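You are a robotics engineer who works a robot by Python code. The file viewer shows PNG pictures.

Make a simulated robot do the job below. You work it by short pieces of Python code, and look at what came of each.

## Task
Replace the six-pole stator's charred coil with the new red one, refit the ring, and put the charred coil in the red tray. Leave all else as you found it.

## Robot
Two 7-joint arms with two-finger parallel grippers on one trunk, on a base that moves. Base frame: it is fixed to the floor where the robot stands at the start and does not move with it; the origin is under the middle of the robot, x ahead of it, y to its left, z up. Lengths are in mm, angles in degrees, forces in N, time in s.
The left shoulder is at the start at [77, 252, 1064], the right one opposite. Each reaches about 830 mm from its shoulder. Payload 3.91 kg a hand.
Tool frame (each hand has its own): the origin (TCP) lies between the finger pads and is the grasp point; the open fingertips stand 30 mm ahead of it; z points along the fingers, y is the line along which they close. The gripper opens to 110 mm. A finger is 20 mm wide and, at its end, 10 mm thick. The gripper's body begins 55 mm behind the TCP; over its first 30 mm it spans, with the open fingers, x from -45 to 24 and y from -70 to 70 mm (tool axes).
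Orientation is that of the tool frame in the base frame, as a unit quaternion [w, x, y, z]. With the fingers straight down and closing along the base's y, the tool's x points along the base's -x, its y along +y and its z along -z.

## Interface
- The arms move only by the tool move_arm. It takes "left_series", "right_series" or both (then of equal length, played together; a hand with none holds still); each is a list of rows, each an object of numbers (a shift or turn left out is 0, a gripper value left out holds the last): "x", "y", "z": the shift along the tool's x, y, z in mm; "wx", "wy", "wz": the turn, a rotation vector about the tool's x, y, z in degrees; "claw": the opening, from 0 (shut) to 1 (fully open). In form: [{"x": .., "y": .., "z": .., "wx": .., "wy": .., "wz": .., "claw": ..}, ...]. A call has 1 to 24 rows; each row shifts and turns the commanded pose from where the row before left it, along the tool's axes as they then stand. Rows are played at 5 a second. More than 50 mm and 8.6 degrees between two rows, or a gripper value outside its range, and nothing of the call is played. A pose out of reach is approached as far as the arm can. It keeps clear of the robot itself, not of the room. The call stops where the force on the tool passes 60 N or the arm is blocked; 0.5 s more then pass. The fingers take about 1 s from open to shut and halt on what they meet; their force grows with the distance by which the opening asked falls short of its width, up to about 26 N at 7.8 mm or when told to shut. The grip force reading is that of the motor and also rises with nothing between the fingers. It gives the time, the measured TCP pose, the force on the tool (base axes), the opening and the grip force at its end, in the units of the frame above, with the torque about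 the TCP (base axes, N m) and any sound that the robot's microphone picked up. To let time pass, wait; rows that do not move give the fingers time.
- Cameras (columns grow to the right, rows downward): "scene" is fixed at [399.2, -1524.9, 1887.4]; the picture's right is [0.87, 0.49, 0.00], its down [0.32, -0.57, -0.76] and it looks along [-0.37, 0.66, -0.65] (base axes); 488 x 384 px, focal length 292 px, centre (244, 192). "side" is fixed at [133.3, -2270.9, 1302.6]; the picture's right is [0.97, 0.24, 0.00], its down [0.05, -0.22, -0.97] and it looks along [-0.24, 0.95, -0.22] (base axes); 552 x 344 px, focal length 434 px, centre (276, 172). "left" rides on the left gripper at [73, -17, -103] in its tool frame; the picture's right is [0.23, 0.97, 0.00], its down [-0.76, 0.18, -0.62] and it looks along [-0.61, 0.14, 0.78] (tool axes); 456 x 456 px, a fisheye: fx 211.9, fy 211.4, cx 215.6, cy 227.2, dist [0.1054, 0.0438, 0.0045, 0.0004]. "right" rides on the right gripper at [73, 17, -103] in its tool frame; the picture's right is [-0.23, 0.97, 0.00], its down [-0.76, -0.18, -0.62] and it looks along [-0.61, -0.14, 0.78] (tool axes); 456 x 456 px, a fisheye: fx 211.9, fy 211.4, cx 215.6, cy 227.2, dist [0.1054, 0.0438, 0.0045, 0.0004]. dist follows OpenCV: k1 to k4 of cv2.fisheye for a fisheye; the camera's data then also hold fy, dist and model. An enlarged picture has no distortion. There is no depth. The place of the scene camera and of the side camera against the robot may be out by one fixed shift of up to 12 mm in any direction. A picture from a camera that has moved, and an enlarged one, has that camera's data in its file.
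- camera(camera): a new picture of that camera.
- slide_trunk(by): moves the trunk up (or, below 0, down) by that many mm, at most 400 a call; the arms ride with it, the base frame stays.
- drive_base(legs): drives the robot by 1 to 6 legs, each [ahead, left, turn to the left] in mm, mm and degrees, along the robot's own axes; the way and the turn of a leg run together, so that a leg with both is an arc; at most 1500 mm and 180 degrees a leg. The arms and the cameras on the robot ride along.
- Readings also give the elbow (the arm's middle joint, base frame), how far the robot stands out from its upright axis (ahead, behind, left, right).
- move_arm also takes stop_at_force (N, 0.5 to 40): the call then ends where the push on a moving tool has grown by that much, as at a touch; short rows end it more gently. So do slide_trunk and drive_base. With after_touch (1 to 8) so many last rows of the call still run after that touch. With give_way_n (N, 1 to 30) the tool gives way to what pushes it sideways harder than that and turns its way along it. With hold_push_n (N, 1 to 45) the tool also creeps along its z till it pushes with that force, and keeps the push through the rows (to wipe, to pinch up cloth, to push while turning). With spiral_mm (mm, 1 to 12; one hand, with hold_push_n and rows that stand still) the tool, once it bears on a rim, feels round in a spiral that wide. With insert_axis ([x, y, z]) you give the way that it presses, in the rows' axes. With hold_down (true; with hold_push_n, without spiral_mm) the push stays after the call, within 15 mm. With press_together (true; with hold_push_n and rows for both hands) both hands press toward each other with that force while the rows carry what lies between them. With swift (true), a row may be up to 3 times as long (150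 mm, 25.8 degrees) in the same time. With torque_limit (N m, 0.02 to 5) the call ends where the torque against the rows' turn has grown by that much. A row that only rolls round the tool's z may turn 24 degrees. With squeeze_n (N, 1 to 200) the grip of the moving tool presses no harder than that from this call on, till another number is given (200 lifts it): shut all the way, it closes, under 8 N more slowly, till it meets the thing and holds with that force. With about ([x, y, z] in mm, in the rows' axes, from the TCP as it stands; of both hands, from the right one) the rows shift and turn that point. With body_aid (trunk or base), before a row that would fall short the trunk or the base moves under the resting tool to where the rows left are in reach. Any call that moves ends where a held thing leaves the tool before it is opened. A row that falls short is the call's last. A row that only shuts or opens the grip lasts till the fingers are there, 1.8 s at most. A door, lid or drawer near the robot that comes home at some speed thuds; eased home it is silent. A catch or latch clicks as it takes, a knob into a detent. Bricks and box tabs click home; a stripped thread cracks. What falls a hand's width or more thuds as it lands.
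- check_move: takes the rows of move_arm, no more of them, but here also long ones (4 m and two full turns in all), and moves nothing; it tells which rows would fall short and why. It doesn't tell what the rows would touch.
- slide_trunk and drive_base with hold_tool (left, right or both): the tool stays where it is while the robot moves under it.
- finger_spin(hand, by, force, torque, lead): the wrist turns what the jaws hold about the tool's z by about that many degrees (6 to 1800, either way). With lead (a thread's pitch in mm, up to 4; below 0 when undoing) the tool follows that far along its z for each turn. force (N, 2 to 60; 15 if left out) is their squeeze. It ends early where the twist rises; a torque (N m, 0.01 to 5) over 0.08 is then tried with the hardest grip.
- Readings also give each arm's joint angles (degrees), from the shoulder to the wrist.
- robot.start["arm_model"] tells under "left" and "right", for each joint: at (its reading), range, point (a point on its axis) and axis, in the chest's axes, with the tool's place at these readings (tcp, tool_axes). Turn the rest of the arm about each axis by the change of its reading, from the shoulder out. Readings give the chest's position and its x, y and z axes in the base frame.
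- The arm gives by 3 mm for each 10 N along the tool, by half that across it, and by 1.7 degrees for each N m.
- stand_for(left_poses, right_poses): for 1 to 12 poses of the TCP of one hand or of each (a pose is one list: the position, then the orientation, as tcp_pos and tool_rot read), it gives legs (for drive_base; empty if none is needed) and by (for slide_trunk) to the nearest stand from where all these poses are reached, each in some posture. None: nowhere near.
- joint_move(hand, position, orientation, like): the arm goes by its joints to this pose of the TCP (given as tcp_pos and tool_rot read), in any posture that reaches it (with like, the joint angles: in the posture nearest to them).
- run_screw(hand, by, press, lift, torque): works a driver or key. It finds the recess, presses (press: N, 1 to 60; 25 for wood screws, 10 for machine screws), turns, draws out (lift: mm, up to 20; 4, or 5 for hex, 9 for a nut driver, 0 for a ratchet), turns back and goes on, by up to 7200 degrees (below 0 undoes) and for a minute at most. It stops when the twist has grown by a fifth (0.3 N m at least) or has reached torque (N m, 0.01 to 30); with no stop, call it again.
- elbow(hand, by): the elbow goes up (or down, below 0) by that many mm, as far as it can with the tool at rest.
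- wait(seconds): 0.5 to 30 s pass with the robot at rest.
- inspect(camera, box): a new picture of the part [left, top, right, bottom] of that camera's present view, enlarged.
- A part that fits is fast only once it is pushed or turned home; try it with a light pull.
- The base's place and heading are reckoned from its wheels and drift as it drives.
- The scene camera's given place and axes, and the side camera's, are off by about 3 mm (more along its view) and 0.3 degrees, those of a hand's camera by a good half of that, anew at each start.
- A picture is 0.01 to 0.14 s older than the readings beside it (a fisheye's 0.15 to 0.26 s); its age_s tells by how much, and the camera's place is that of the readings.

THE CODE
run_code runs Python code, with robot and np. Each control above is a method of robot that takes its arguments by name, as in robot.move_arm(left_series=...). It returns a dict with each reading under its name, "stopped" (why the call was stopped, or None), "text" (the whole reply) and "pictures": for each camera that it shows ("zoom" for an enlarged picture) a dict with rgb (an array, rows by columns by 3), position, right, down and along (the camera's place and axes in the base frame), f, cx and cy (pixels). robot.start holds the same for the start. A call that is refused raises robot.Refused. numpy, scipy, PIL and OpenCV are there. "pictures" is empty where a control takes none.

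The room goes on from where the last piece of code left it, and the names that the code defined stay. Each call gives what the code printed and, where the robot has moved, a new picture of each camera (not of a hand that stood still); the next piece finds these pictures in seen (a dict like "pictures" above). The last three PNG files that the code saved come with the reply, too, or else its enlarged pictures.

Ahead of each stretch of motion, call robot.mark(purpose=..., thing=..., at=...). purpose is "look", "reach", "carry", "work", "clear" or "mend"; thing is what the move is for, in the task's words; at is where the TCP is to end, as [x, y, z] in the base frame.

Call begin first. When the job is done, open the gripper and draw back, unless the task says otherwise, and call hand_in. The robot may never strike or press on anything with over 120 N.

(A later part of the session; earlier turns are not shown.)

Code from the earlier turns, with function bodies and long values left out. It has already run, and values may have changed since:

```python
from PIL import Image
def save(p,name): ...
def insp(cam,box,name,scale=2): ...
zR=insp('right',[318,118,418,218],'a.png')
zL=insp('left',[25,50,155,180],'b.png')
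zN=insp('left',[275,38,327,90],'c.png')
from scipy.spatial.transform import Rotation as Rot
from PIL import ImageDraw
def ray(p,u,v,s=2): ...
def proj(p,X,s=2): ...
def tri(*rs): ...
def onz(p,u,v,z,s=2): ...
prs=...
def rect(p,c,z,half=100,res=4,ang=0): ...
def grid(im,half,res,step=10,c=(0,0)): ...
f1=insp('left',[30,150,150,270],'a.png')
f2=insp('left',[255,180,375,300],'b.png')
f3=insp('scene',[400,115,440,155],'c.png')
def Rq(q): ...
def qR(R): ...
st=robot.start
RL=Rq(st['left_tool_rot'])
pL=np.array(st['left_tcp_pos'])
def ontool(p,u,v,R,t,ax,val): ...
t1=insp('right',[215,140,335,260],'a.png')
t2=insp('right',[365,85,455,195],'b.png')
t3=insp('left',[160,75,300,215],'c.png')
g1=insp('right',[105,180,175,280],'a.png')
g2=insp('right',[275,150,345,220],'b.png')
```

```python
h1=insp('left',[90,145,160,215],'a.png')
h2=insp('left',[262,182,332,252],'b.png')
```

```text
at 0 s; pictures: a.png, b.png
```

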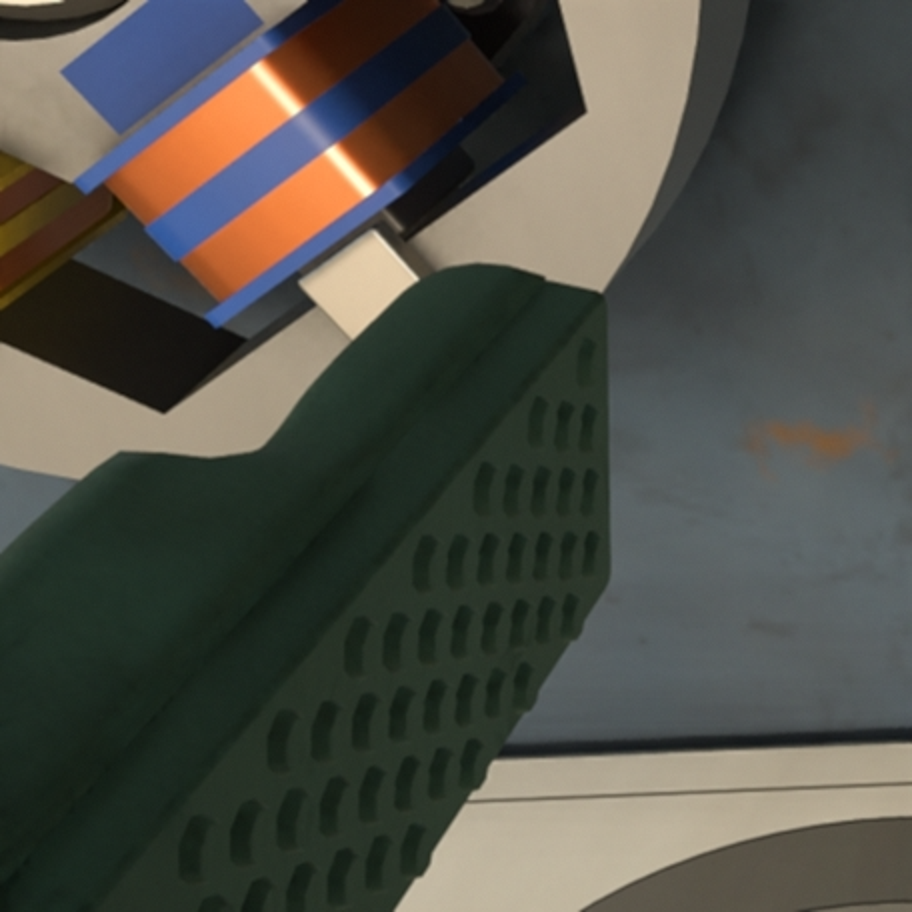

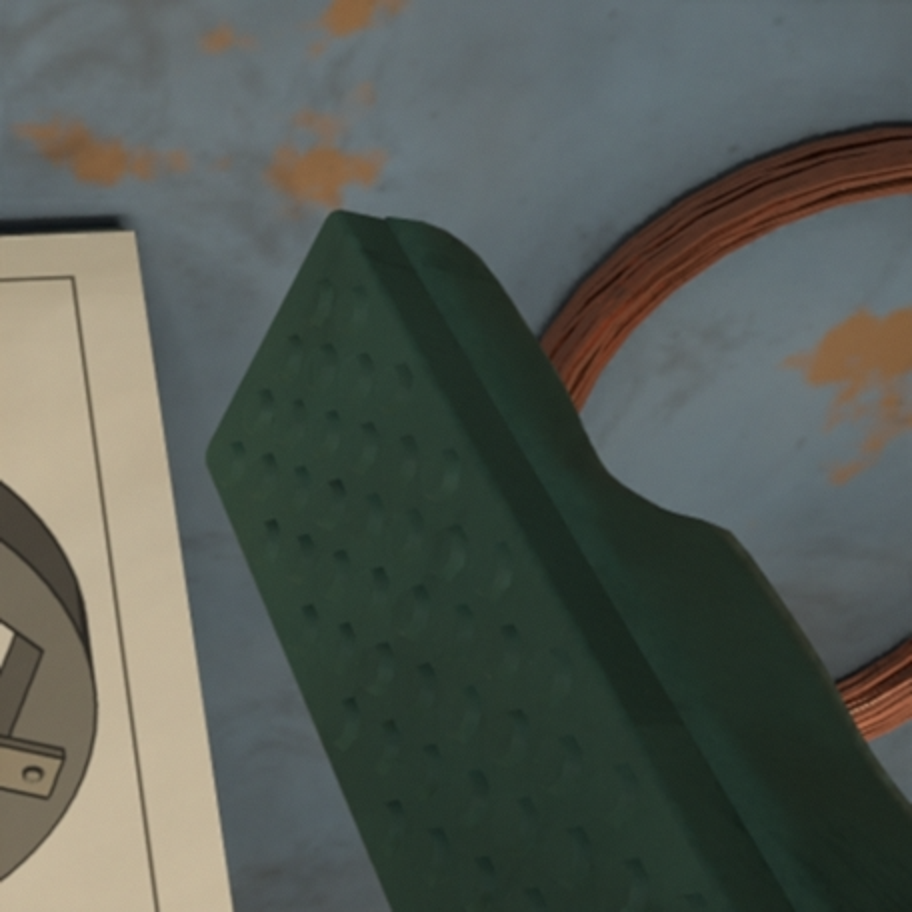

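```python
from scipy.optimize import least_squares
RR=Rq(st['right_tool_rot']); pR=np.array(st['right_tcp_pos'])
print('R cam in tool',RR.T@(g1['position']-pR))
tipsR=[(g1,(502,176),(10,-55,30)),(g1,(598,353),(-10,-55,30)),(g2,(228,286),(10,55,30)),(g2,(225,560),(-10,55,30))]
tipsL=[(h1,(607,294),(10,-55,30)),(h1,(611,583),(-10,-55,30)),(h2,(333,208),(10,55,30)),(h2,(204,456),(-10,55,30))]
for tips,R,t in ((tipsR,RR,pR),(tipsL,RL,pL)):
    for p,uv,X in tips: print(X,ontool(p,*uv,R,t,2,30))
    def res(x):
        out=[]
        for p,uv,X in tips:
            o,d=ray(p,*uv); o=R.T@(o-t)+x[:3]; d=R.T@d
            out+=list(np.cross(np.array(X)-o,d))
        return out
    s=least_squares(res,np.zeros(3)); print(s.x,np.abs(s.fun).max())
```

```text
R cam in tool [  72.4    18.   -101.36]
(10, -55, 30) [  8.95 -51.77  30.  ]
(-10, -55, 30) [-10.1  -51.43  30.  ]
(10, 55, 30) [ 8.68 56.61 30.  ]
(-10, 55, 30) [-10.06  56.55  30.  ]
[ 1.94 -2.21 -2.33] 0.44226922491382936
(10, -55, 30) [  9.53 -59.16  30.  ]
(-10, -55, 30) [-10.06 -59.21  30.  ]
(10, 55, 30) [ 9.5  52.97 30.  ]
(-10, 55, 30) [-9.99 52.96 30.  ]
[-1.04  3.37  2.43] 0.35112873237019215
at 0 s; pictures: none, as the robot has not moved
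```

```python
# camera correction: translation t and rotation w in the camera's own axes
def camR(p): return np.stack([p['right'],p['down'],p['along']],1)
def corr(p,x):
    q=dict(p); M=camR(p); q['position']=p['position']+M@x[:3]
    M2=M@Rot.from_rotvec(np.radians(x[3:6])).as_matrix()
    q['right'],q['down'],q['along']=M2[:,0],M2[:,1],M2[:,2]; return q
def pol(m,r,a,z,lat=0):
    a=np.radians(m[2]+a); return np.array([m[0]+r*np.cos(a)-lat*np.sin(a),m[1]+r*np.sin(a)+lat*np.cos(a),z])
# model m: cx,cy,A0,ztop,Rhex,Rrivet,zrivet,Rout
OBS=[]
for a,(ur,ul) in {-120:prs['rv_yn'],180:prs['rv_r'],60:prs['rv_yf'],0:prs['rv_c'],-60:prs['rv_bn']}.items():
    OBS+= [('R',zR,ur,'rv',a),('L',zL,ul,'rv',a)]
OBS.append(('R',zR,(543,678),'rv',120))
for a,(ur,ul) in {-90:prs['h_bn_yn'],-150:prs['h_yn_r'],150:prs['h_r_bf'],90:prs['h_bf_yf'],-30:prs['h_c_bn']}.items():
    OBS+= [('R',zR,ur,'hx',a),('L',zL,ul,'hx',a)]
OBS.append(('L',zL,(364,748),'hx',30))
for uv in [(350,153),(139,380),(200,562),(849,660),(700,332)]: OBS.append(('L',zL,uv,'out',0))
for uv in [(775,350),(600,195),(77,600),(600,657),(400,774)]: OBS.append(('R',zR,uv,'out',0))
def angres(p,uv,X):
    o,d=ray(p,*uv); e=(X-o)/np.linalg.norm(X-o); return list(np.cross(e,d)/0.0012)
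def bres(x):
    cc={'L':x[:6],'R':x[6:12]}; m=x[12:20]; hw,tz=x[20:22]; out=[]
    for h in 'LR': out+=list(cc[h][:3]/2.0)+list(cc[h][3:]/0.2)
    out+=[(hw-10)/0.3,(tz-30)/0.3]
    for h,tips,R,t in (('R',tipsR,RR,pR),('L',tipsL,RL,pL)):
        for p,uv,X in tips: out+=list(0.5*np.array(angres(corr(p,cc[h]),uv,t+R@np.array([X[0]/10*hw,X[1],tz]))))
    for h,p,uv,k,a in OBS:
        q=corr(p,cc[h])
        if k=='rv': out+=angres(q,uv,pol(m,m[5],a,m[6]))
        elif k=='hx': out+=angres(q,uv,pol(m,m[4],a,m[3]))
        elif k=='out': out+=[(np.linalg.norm(onz(q,*uv,m[3])[:2]-m[:2])-m[7])/0.4]
    return out
x0=np.r_[np.zeros(12),504,90,-76.6,853,64,62,857,74,10,30]
s=least_squares(bres,x0); X=s.x
sd=np.sqrt(np.diag(np.linalg.inv(s.jac.T@s.jac)))
print(X[:6],X[6:12],X[12:],sd[12:],np.sqrt(np.mean(s.fun**2)),sep='\n')
cL,cR,m=X[:6],X[6:12],X[12:20]
for k,(a,b) in {'stain':((562,514),(415,403)),'st2':((757,698),(660,772))}.items():
    print(k,tri(ray(corr(t2,cR),*a),ray(corr(t3,cL),*b)))
a=rect(corr(zL,cL),m[:2],m[3]+9.5,80,6,m[2]+90); b=rect(corr(zR,cR),m[:2],m[3]+9.5,80,6,m[2]+90)
grid(a,80,6).save('a.png'); grid(b,80,6).save('b.png'); grid(((a.astype(int)+b)//2).astype(np.uint8),80,6).save('c.png')
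```

```text
[ 3.31 -0.15  2.86 -0.03 -0.08 -0.13]
[-2.04  0.74 -2.24  0.18 -0.15 -0.17]
[505.91  91.37 -76.3  850.38  64.87  62.89 853.94  73.69   9.68  30.  ]
[0.52 0.3  0.12 0.92 0.17 0.16 0.91 0.16 0.14 0.29]
0.7473903641568683
stain (array([489.32, 259.08, 798.28]), [0.37, 0.37])
st2 (array([566.29, 351.53, 799.18]), [0.46, 0.46])
at 0 s; pictures: a.png, b.png, c.png
```

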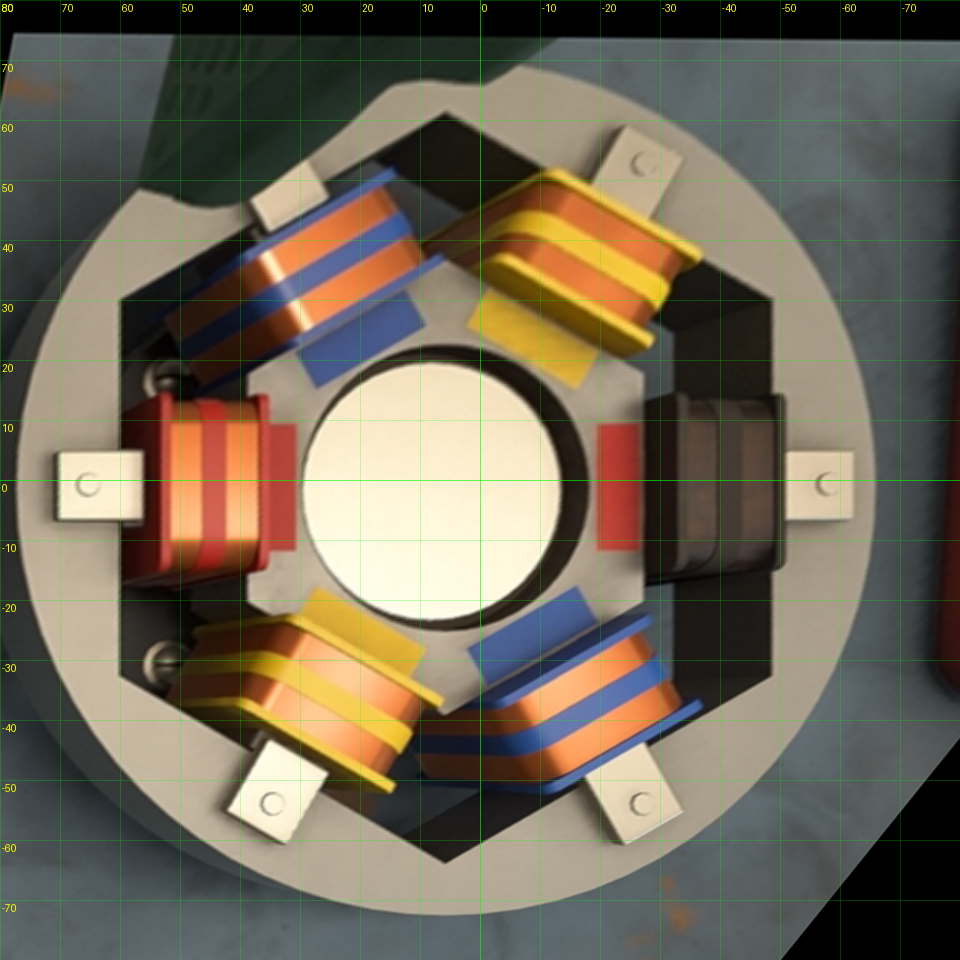

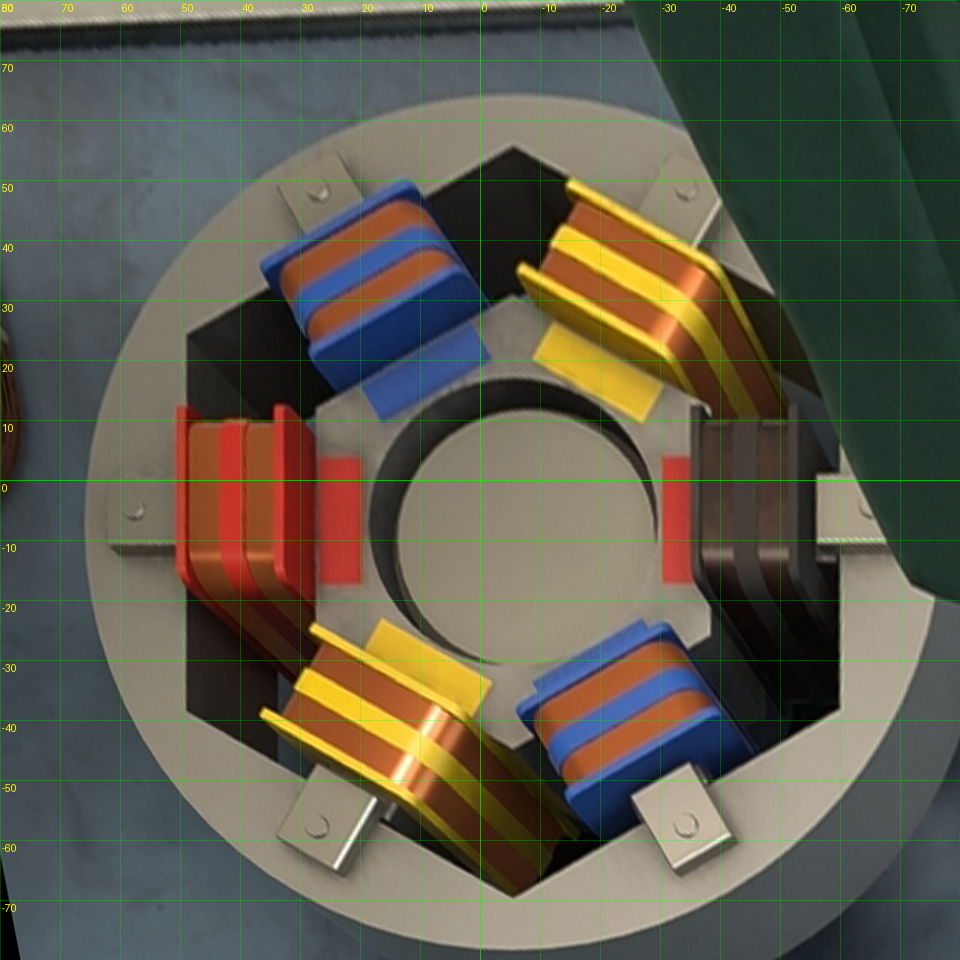

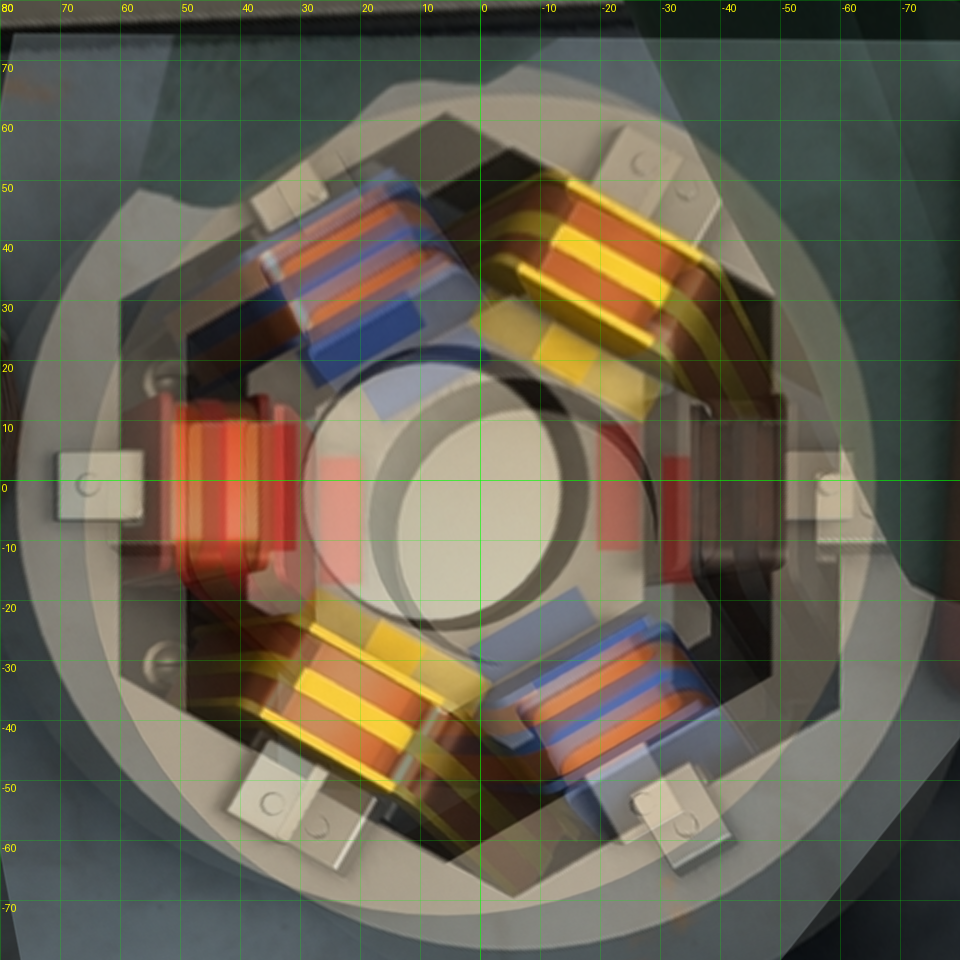

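```python
R0=np.diag([-1.,1,-1])
def Ryaw(a): return Rot.from_euler('z',a,degrees=True).as_matrix()@R0
last=robot.start
def pose(h,r=None):
    r=r or last
    return np.array(r[h+'_tcp_pos'],float),Rq(r[h+'_tool_rot'])
def rows_from(poses,p,R,claws=None):
    rows=[]
    for i,(p2,R2) in enumerate(poses):
        d=R.T@(p2-p); w=np.degrees(Rot.from_matrix(R.T@R2).as_rotvec())
        row=dict(zip(['x','y','z','wx','wy','wz'],map(float,np.r_[d,w])))
        if claws is not None and claws[i] is not None: row['claw']=float(claws[i])
        rows.append(row); p,R=p2,R2
    return rows
def path(p,R,via,R1,n,rot_span=(0,1)):
    # Bezier through control points, eased in time
    cp=np.array([p]+list(via),float); from math import comb
    k=len(cp)-1; tt=np.linspace(0,1,400)
    B=sum(comb(k,i)*np.outer(tt**i*(1-tt)**(k-i),cp[i]) for i in range(k+1))
    L=np.r_[0,np.cumsum(np.linalg.norm(np.diff(B,axis=0),axis=1))]+np.arange(400)*1e-9
    w=np.minimum(np.minimum(np.arange(1,n+1),np.arange(n,0,-1))/2.5,1); sfr=np.cumsum(w)/w.sum()
    rv=Rot.from_matrix(R.T@R1).as_rotvec(); out=[]
    for f in sfr:
        q=np.array([np.interp(f*L[-1],L,B[:,j]) for j in range(3)])
        g=np.clip((f-rot_span[0])/(rot_span[1]-rot_span[0]),0,1)
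        out.append((q,R@Rot.from_rotvec(rv*g).as_matrix()))
    return out
pr=pol(m,67.25,-30,m[3]+45); Rr=Ryaw(m[2]+60)
print(pr)
p,R=pose('right')
print(robot.check_move(right_series=rows_from([(pr,Rr),(pr-[0,0,34],Rr),(pr+[0,0,30],Rr),(np.array([400,-230,960.]),Rr)],p,R))['text'])
p,R=pose('left')
zNc=corr(zN,cL)
for uv in [(428,257),(688,472),(545,693),(290,497)]: print(onz(zNc,*uv,798.6+34))
for uv in [(166,545),(390,720),(278,338)]: print(onz(zNc,*uv,798.6))
t1c=corr(t1,cR)
for uv in [(113,458),(505,316),(588,700),(255,795)]: print('tray',onz(t1c,*uv,820))
for yaw in (m[2],m[2]+180):
    pc=pol(m,47,0,868); Rc=Ryaw(yaw)
    print(yaw,robot.check_move(left_series=rows_from([(pc+[0,0,50],Rc),(pc,Rc),(pol(m,80,0,868),Rc),(np.array([565,-70,880.]),Rc),(np.array([565,-70,842.]),Rc),(np.array([500,100,930.]),Rc),(np.array([390,320,900.]),Ryaw(-10)),(np.array([390,320,840.]),Ryaw(-10)),(pc+[0,0,50],Rc)],p,R))['text'])
```

```text
[487.04  26.83 895.38]
every row is in reach
[377.26 310.69 832.6 ]
[384.11 339.76 832.6 ]
[400.39 335.8  832.6 ]
[393.53 306.57 832.6 ]
[395.06 305.74 798.6 ]
[402.34 334.61 798.6 ]
[378.85 309.59 798.6 ]
tray [ 522.11 -140.11  820.  ]
tray [504.97 -42.71 820.  ]
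tray [631.09 -21.4  820.  ]
tray [ 647.24 -119.19  820.  ]
-76.29982399854849 left hand would fall short: row 1, 2, 3, 4, 5, 6, 7, 9 (row 1: joint 7 at its end (1 is at the shoulder); short by 32.0 mm and 11.0 degrees; another posture of the arm reaches the last pose; with body_aid the robot looks for a place from which the rows are in reach)
103.70017600145151 every row is in reach
at 0 s; pictures: scene, side
```

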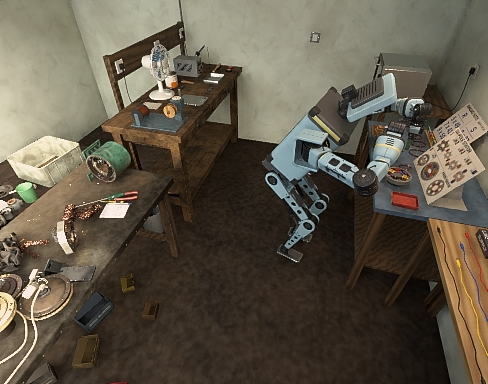

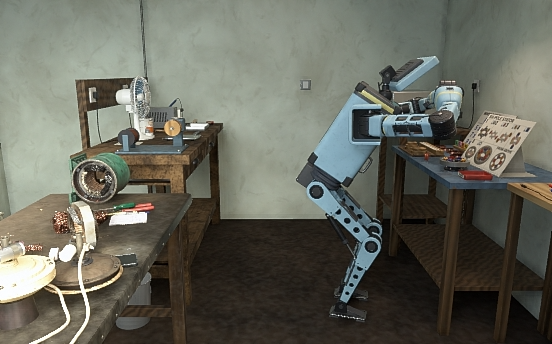

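```python
CMD={h:pose(h) for h in ('left','right')}
def show(r,hs=('left','right')):
    print('t',r['time_s'],'stopped:',r['stopped'])
    for h in hs:
        if h+'_tcp_pos' in r:
            p,R=pose(h,r)
            print(h,p,'rpy',Rot.from_matrix(R@R0.T).as_euler('xyz',degrees=True),'zaxis',R[:,2]*57.3,'F',r[h+'_force'],'M',r[h+'_moment'],'gap',r[h+'_finger_gap'],r[h+'_finger_force'],'q',r[h+'_joint angles'])
def go(h,poses,claws=None,quiet=False,**kw):
    global last
    r=robot.move_arm(**{h+'_series':rows_from(poses,*CMD[h],claws)},**kw)
    last={**last,**r}
    CMD[h]=poses[-1] if not r['stopped'] else pose(h)
    if not quiet: show(r,(h,))
    return r
robot.mark(purpose='reach',thing='ring',at=list(pr-[0,0,33]))
p,R=CMD['right']
ps=path(p,R,[pr+[0,0,90],pr],Rr,10)
r=go('right',ps,list(np.linspace(0.85,19.5/110,7))+[None]*3)
print(r['text'])
k1=insp('right',[150,130,310,290],'a.png')
p,R=pose('right'); print(R.T@(k1['position']-p), R.T@camR(k1)*100, RR.T@camR(g1)*100)
```

```text
t 2.5 stopped: None
right [486.8  25.4 893.5] rpy [  0.05  -0.34 -16.21] zaxis [  0.34  -0.05 -57.3 ] F [-0.8, -0.1, 1.2] M [0.01, 0.01, -0.01] gap 19.2 0.0 q [124.6, 8.6, -89.9, 89.8, -87.8, 90.6, -82.5]
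time_s: 2.5
left_tcp_pos: [500.0, 246.2, 994.5]
left_tool_rot: [0.0, 0.0, 1.0, 0.0]
left_force: [-0.3, 0.0, 0.1]
left_moment: [-0.02, -0.02, 0.01]
left_finger_gap: 109.9
left_finger_force: 0.2
left_joint angles: [125.5, 47.5, -73.7, 104.3, -82.9, 107.6, -121.8]
left_elbow: [323.9, 480.1, 1089.0]
right_tcp_pos: [486.8, 25.4, 893.5]
right_tool_rot: [0.003, 0.141, 0.99, 0.0]
right_force: [-0.8, -0.1, 1.2]
right_moment: [0.01, 0.01, -0.01]
right_finger_gap: 19.2
right_finger_force: 0.0
right_joint angles: [124.6, 8.6, -89.9, 89.8, -87.8, 90.6, -82.5]
right_elbow: [409.8, -270.9, 1077.9]
right joints allow a turn about the tool's z of: [250.0, -90.0]
trunk travel left (down, up): [-327.0, 187.0]
robot x, y, heading: [0.2, -1.5, -0.1]
stands out: [552.0, 311.0, 552.0, 327.0]
chest position: [59.9, -0.4, 1075.5]
chest axes: [[0.8473, 0.0, -0.5311], [0.0, 1.0, 0.0], [0.5311, 0.0, 0.8473]]
[  71.73   18.94 -103.21] [[-22.97 -76.16 -60.6 ]
 [ 97.32 -17.84 -14.47]
 [  0.22 -62.29  78.22]] [[-22.68 -76.14 -60.73]
 [ 97.4  -17.59 -14.33]
 [  0.21 -62.4   78.14]]
at 2 s; pictures: scene, right, side, a.png
```

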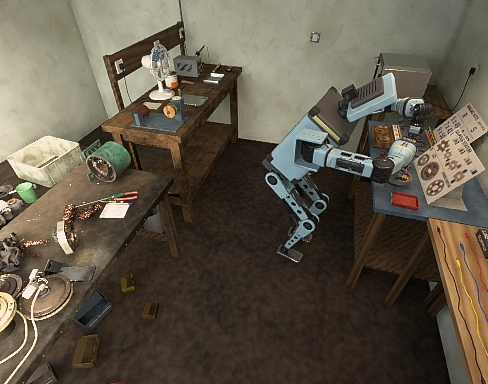

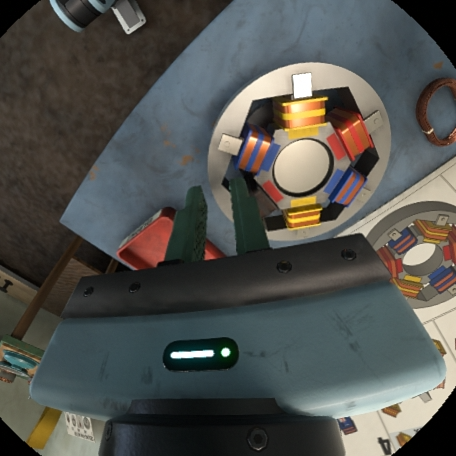

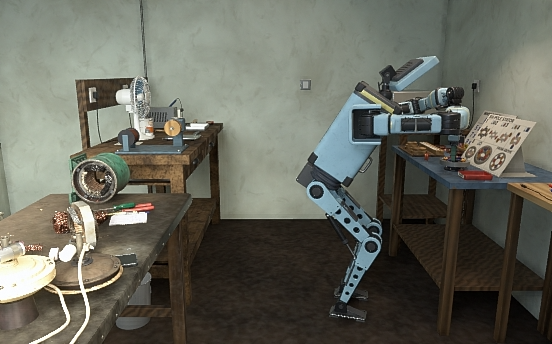

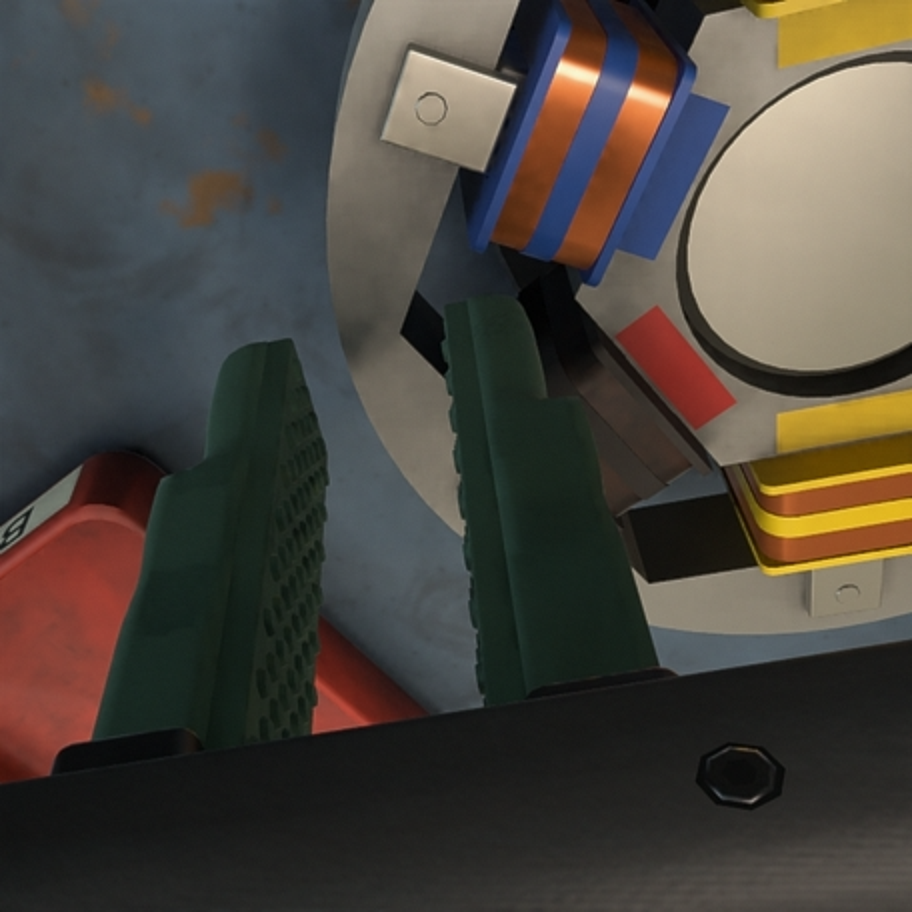

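```python
k2=insp('right',[200,55,395,250],'a.png')
r=robot.camera(camera='right'); print(r['text'][:600]); print(r['pictures']['right']['position'],k1['position'],k2['position'])
k3=insp('left',[10,60,120,170],'b.png'); print(k3['position'],zL['position'])
k4=insp('side',[425,125,485,175],'c.png')
```

```text
taken
[422.6  63.7 996.3] [422.6  63.7 996.3] [422.6  63.7 996.3]
[ 428.   228.6 1098.3] [ 428.1  228.7 1098.3]
at 2 s; pictures: a.png, b.png, c.png
```

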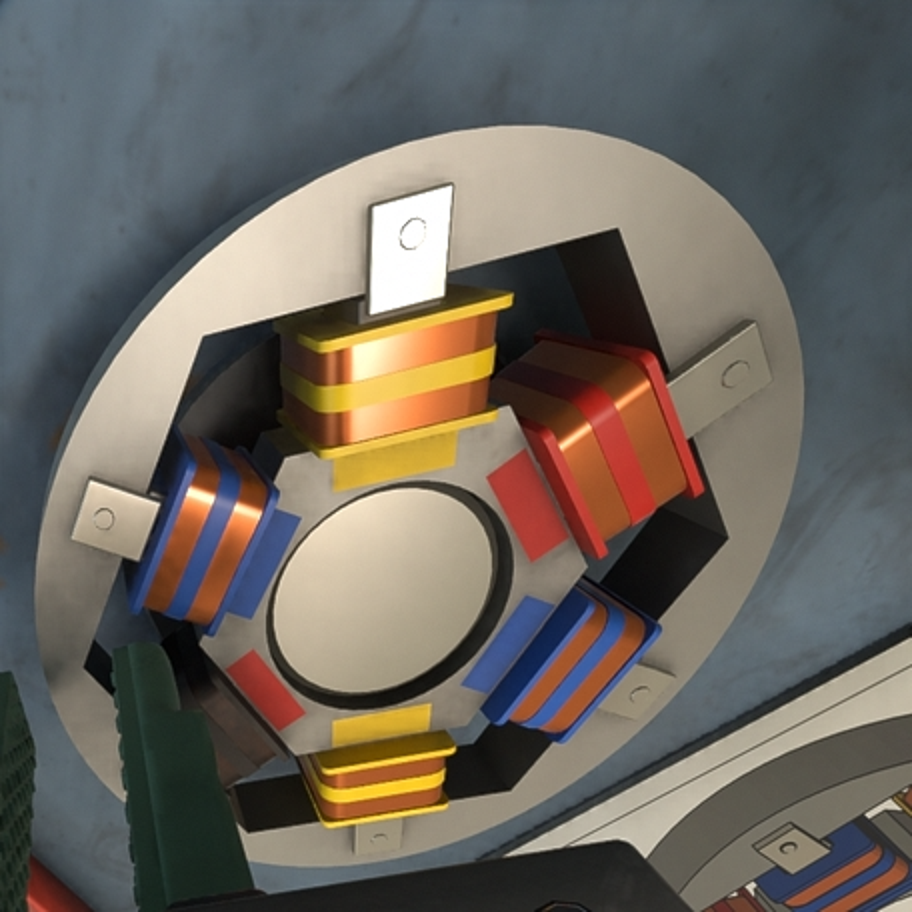

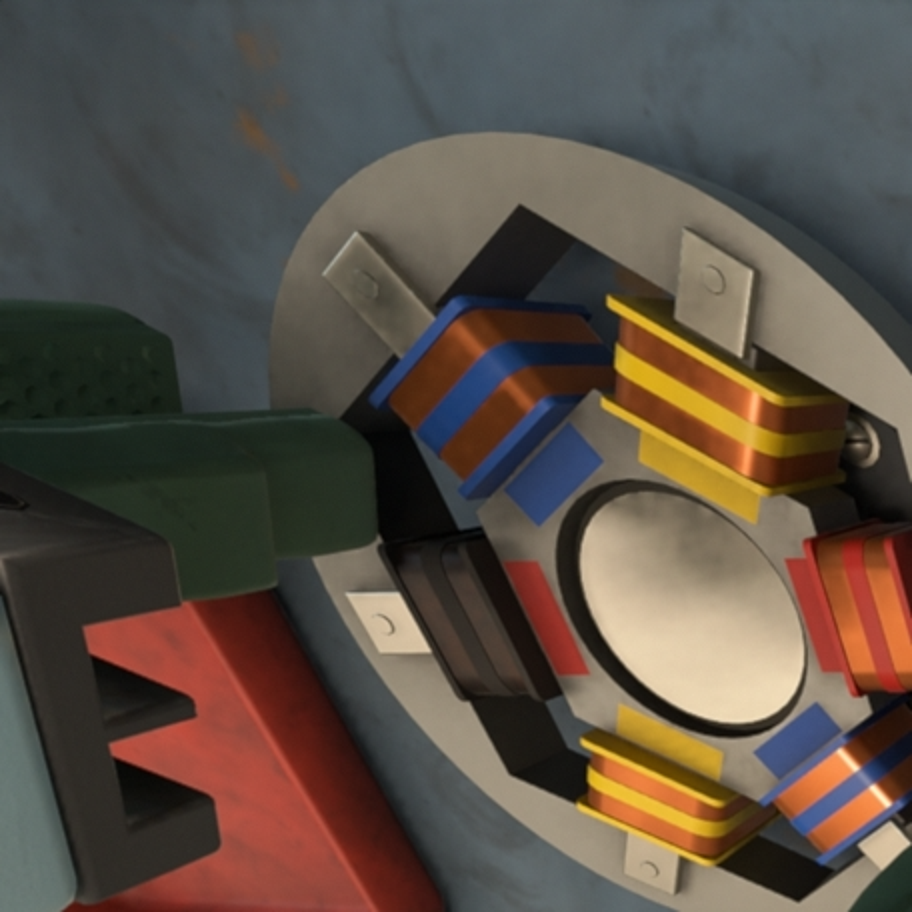

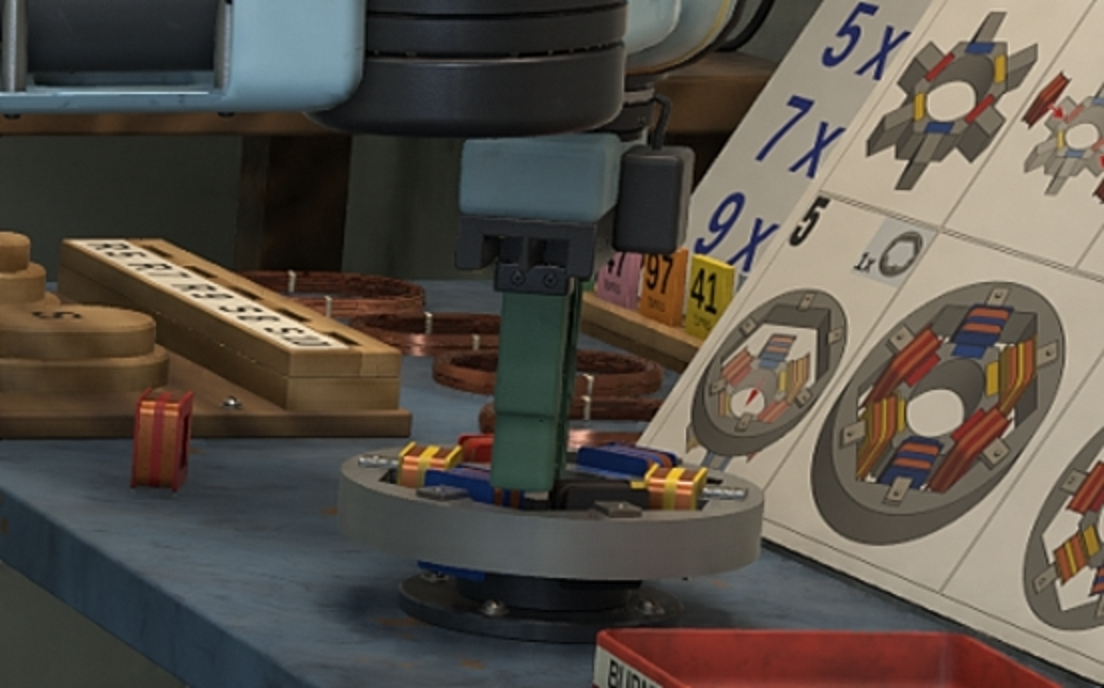

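```python
def pnp(p,pts,prior=True):
    def f(x):
        q=corr(p,x); out=[]
        for uv,Xp in pts: out+=list(proj(q,Xp)[0]-np.array(uv))
        return out+list(x[3:]/1.0)
    s=least_squares(f,np.zeros(6)); print('pnp',s.x,'rms',np.sqrt(np.mean(s.fun**2))); return s.x
pts=[((412,233),pol(m,m[5],-120,m[6])),((737,374),pol(m,m[5],180,m[6])),((639,695),pol(m,m[5],120,m[6])),((379,840),pol(m,m[5],60,m[6])),((104,519),pol(m,m[5],-60,m[6])),
((203,336),pol(m,m[4],-90,m[3])),((620,228),pol(m,m[4],-150,m[3])),((728,538),pol(m,m[4],150,m[3])),((511,790),pol(m,m[4],90,m[3])),((245,833),pol(m,m[4],30,m[3])),((83,667),pol(m,m[4],-30,m[3]))]
x=pnp(k2,pts); print(cR)
# tool in camera
TIC={}
for h,pic,c,R,t in (('right',g1,cR,RR,pR),('left',h1,cL,RL,pL)):
    q=corr(pic,c); M=camR(q); TIC[h]=(M.T@(t-q['position']),M.T@R)
def toolfrom(q,h):
    M=camR(q); return q['position']+M@TIC[h][0],M@TIC[h][1]
def loc(X,a):
    a=np.radians(m[2]+a); d=np.array(X[:2])-m[:2]
    return np.array([d@[np.cos(a),np.sin(a)],d@[-np.sin(a),np.cos(a)],X[2]-m[3]])
def rpy(R): return Rot.from_matrix(R@R0.T).as_euler('xyz',degrees=True)
q=corr(k2,x); tp,tR=toolfrom(q,'right'); print('tool',tp,rpy(tR),loc(tp,-30),'tip',loc(tp+tR[:,2]*30,-30),'reading',loc(pose('right')[0],-30))
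q1=corr(k1,x)
for uv in [(292,338),(445,303),(522,305),(228,352)]: print(ontool(q1,*uv,tR,tp,0,9.7))
def draw(p,segs,name,s=2,pts=()):
    im=Image.fromarray(p['rgb']); im=im.resize((im.width*s,im.height*s),Image.BICUBIC); d=ImageDraw.Draw(im)
    for sg in segs: d.line([tuple(u) for u in proj(p,np.array(sg),s)],fill=(0,255,255),width=1)
    im.save(name)
def fingers(tp,tR,gap):
    sg=[]
    for sy in (-1,1):
        for z in (30,0):
            sg.append([tp+tR@np.array([a,sy*(gap/2+b),z]) for a,b in [(-10,0),(10,0),(10,10),(-10,10),(-10,0)]])
        for a,b in [(-10,0),(10,0),(10,10),(-10,10)]: sg.append([tp+tR@np.array([a,sy*(gap/2+b),z]) for z in (30,0)])
    return sg
hexs=[[pol(m,m[4],30+60*i,m[3]) for i in range(7)],[pol(m,m[7],5*i,m[3]) for i in range(73)]]
draw(corr(k3,cL),fingers(tp,tR,19.2)+hexs,'a.png'); draw(q1,fingers(tp,tR,19.2)+hexs,'b.png')
grid(rect(q,m[:2],m[3]+7,80,6,m[2]+60),80,6).save('c.png')
```

```text
pnp [-1.9  -0.84 -3.6  -0.04 -0.09 -0.69] rms 0.7452967853926233
[-2.04  0.74 -2.24  0.18 -0.15 -0.17]
tool [486.11  27.   895.62] [ -0.26  -0.42 -15.94] [67.34 -0.94 45.24] tip [67.48 -0.72 15.24] reading [68.69  0.17 43.12]
[ 9.7  -9.84 29.37]
[ 9.7  10.72 30.19]
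[ 9.7  20.25 25.14]
[  9.7  -18.66  29.2 ]
at 2 s; pictures: a.png, b.png, c.png
```

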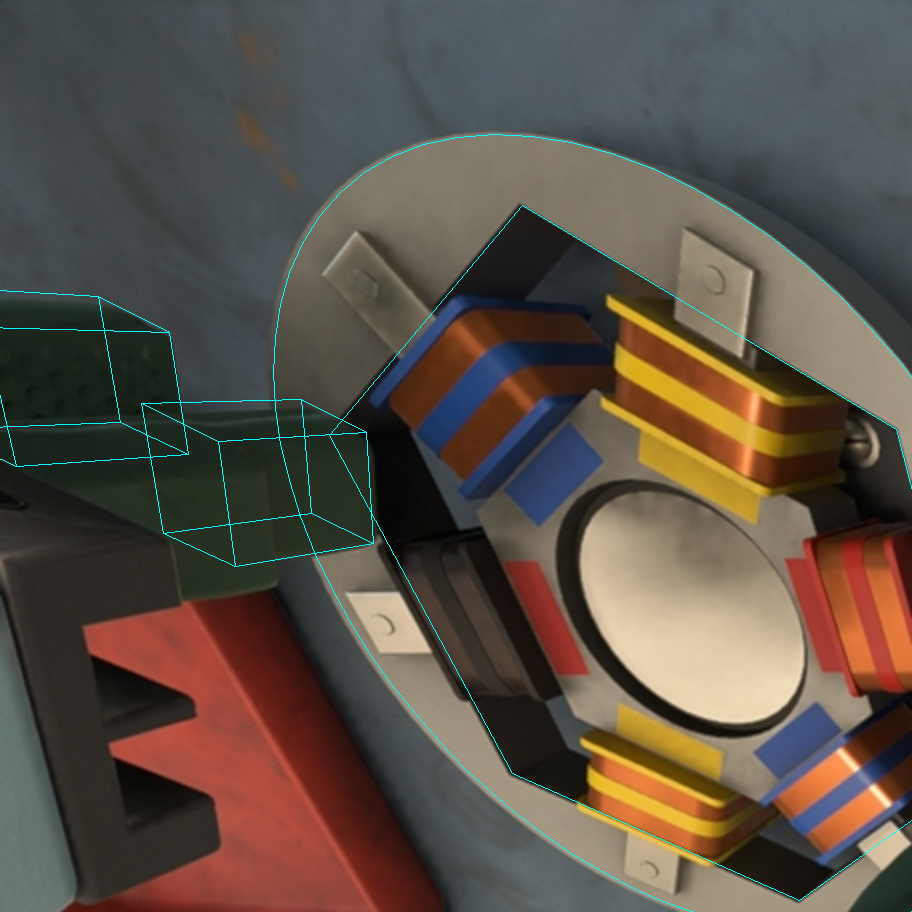

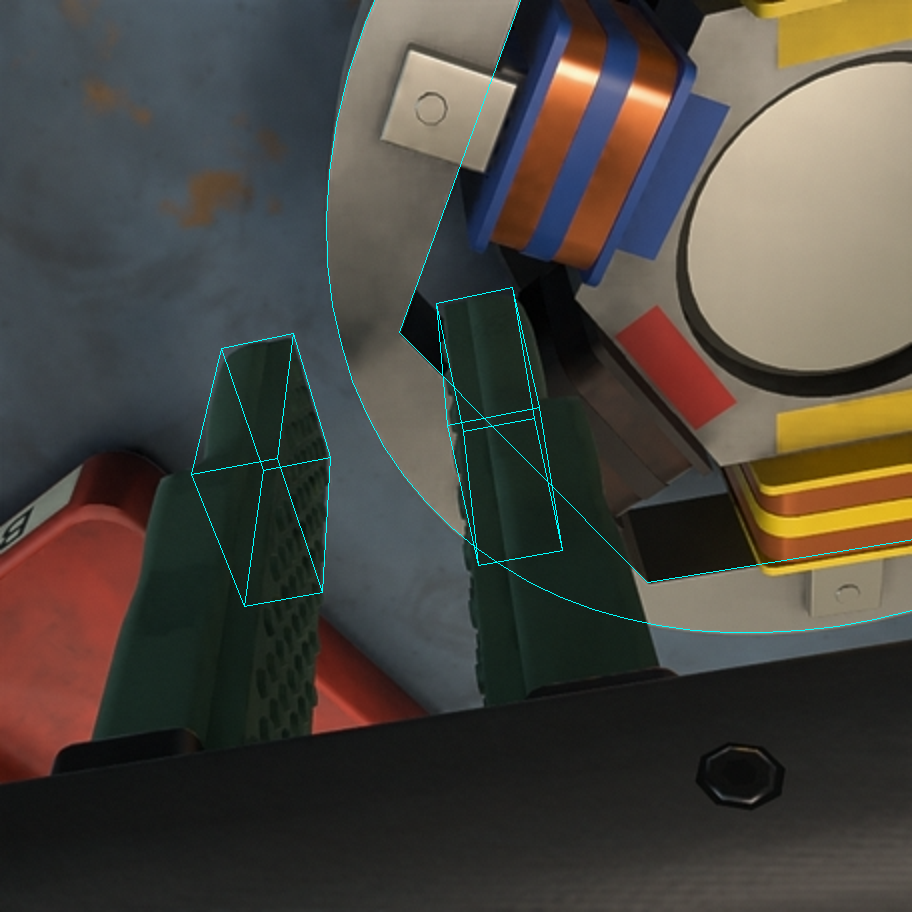

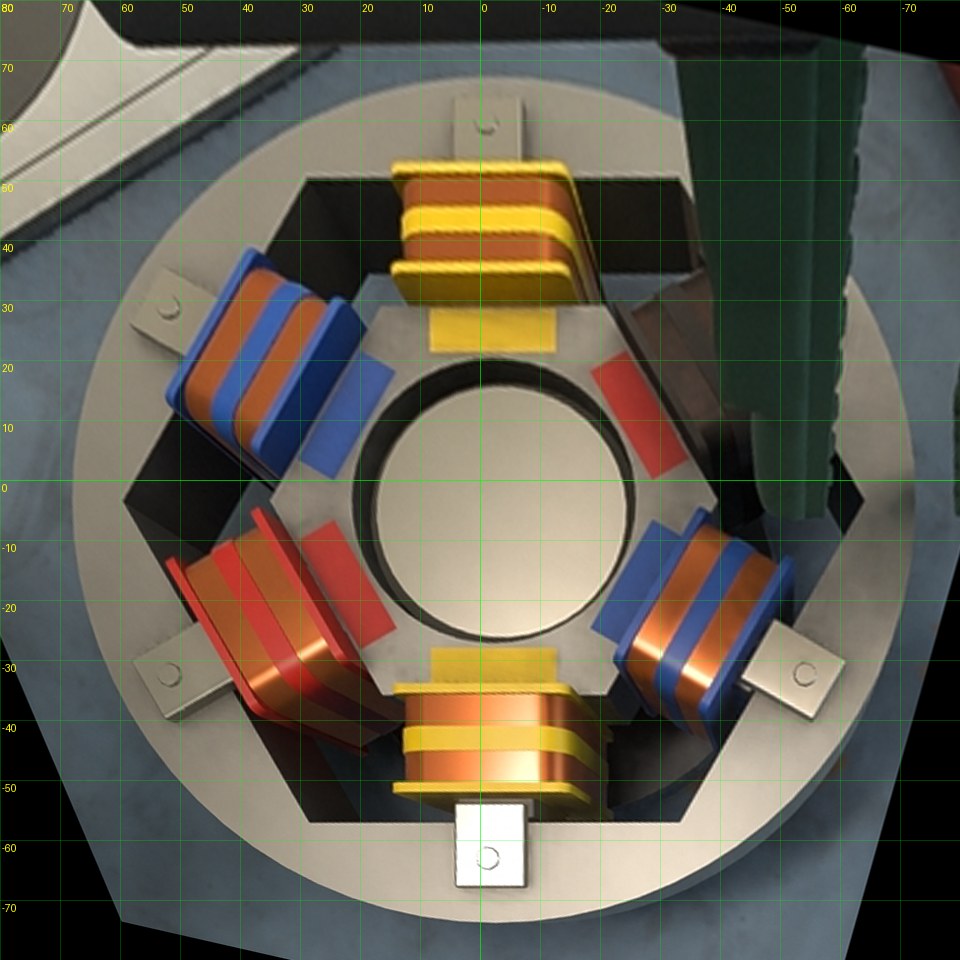

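```python
def line(h,d,n,R1=None):
    p,R=CMD[h]; R1=R if R1 is None else R1; rv=Rot.from_matrix(R.T@R1).as_rotvec()
    return [(p+np.array(d,float)*(i+1)/n,R@Rot.from_rotvec(rv*(i+1)/n).as_matrix()) for i in range(n)]
def udir(a): a=np.radians(m[2]+a); return np.array([np.cos(a),np.sin(a),0])
r=go('right',line('right',udir(60)*0.2+[0,0,-33.5],7),stop_at_force=6)
k1=insp('right',[160,120,300,260],'a.png')
k3=insp('left',[10,60,120,170],'b.png')
```

```text
t 4.4 stopped: None
right [487.5  26.1 859.2] rpy [  0.15  -0.21 -16.21] zaxis [  0.24   0.08 -57.3 ] F [0.2, -0.3, 0.7] M [0.02, 0.02, -0.02] gap 19.2 0.1 q [121.7, 8.7, -92.0, 90.0, -90.6, 88.0, -82.4]
at 4 s; pictures: scene, right, side, a.png, b.png
```

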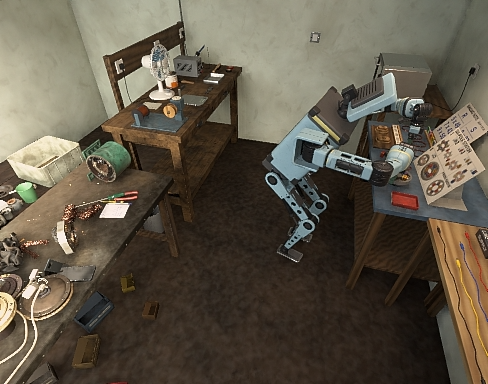

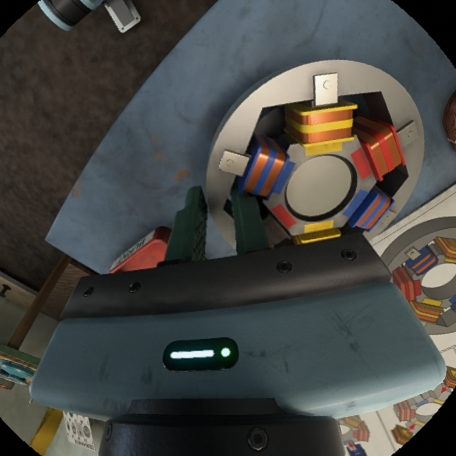

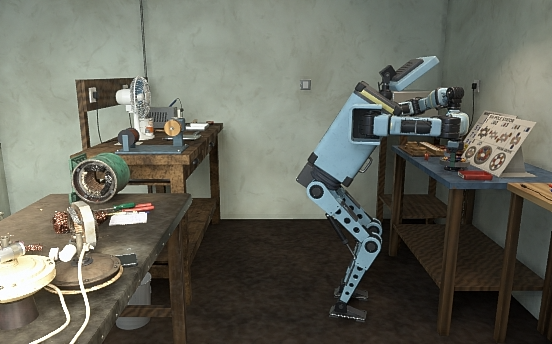

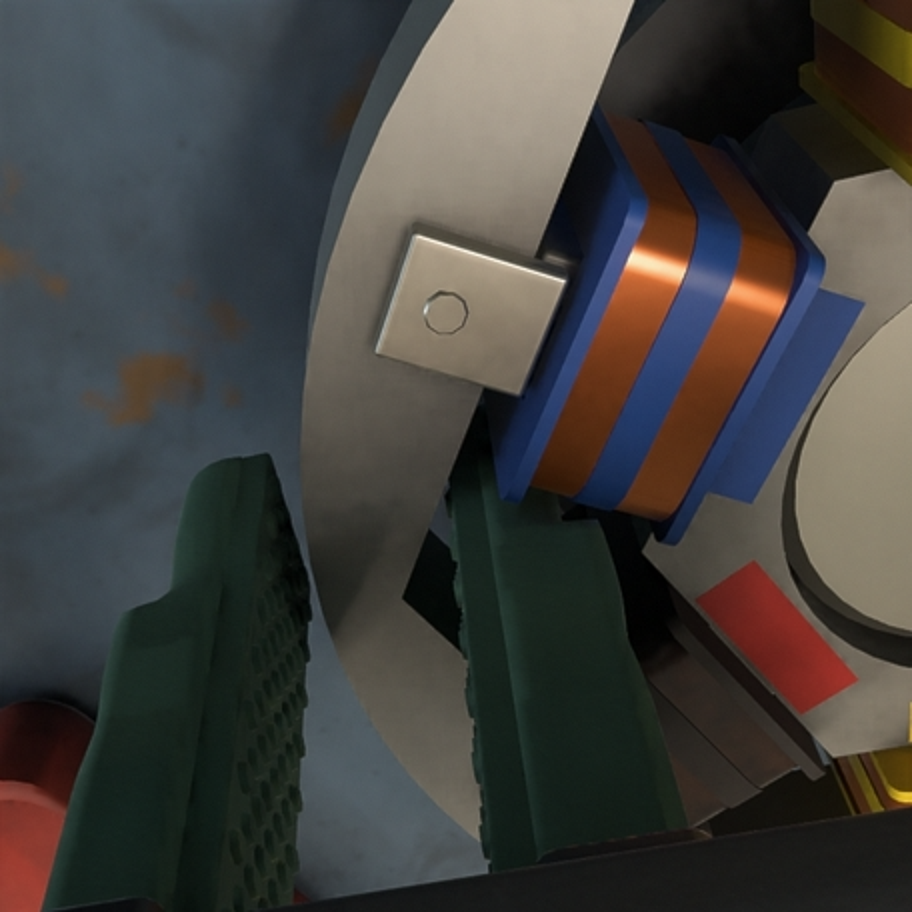

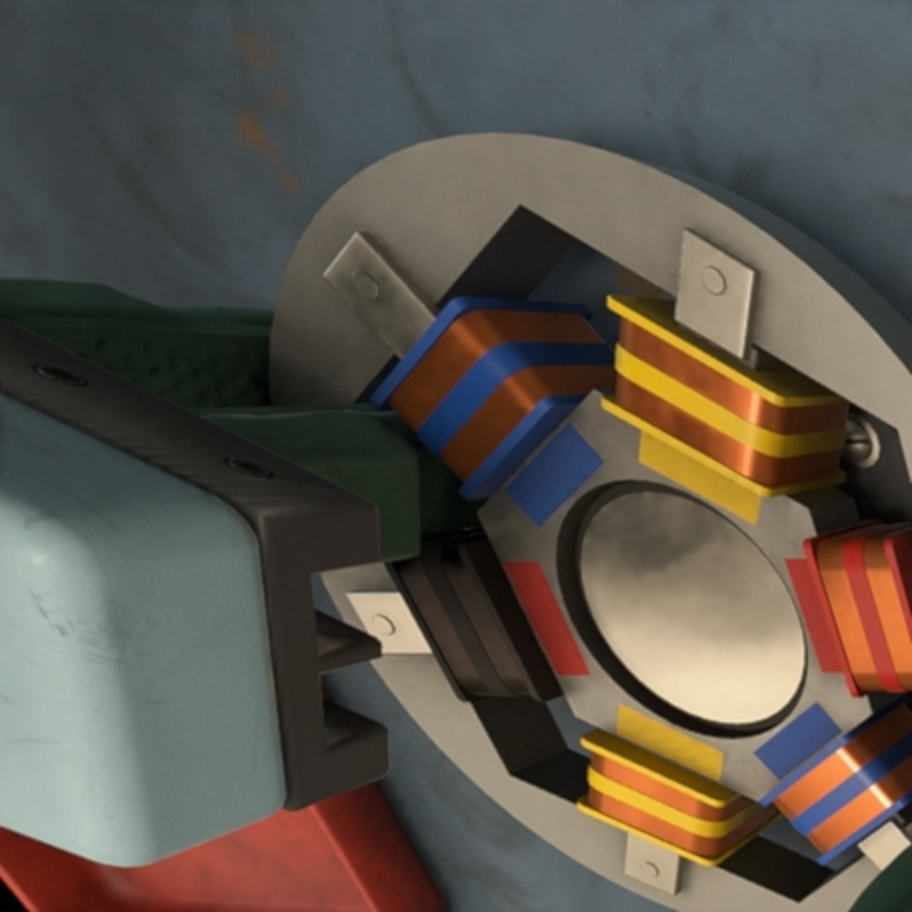

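```python
r=go('right',line('right',[0,0,0],3),[0,None,None])
ringpose=CMD['right']; ringread=pose('right')
kG=insp('right',[200,45,430,275],'a.png')
kGL=insp('left',[25,50,155,180],'b.png')
kGS=insp('side',[425,135,485,175],'c.png')
```

```text
t 5.4 stopped: None
right [486.7  26.5 860.3] rpy [  0.15  -0.21 -16.21] zaxis [  0.24   0.08 -57.3 ] F [1.6, 1.5, 0.5] M [0.03, 0.14, 0.01] gap 14.2 26.2 q [121.7, 8.7, -92.0, 90.0, -90.6, 88.0, -82.3]
at 6 s; pictures: scene, right, side, a.png, b.png, c.png
```

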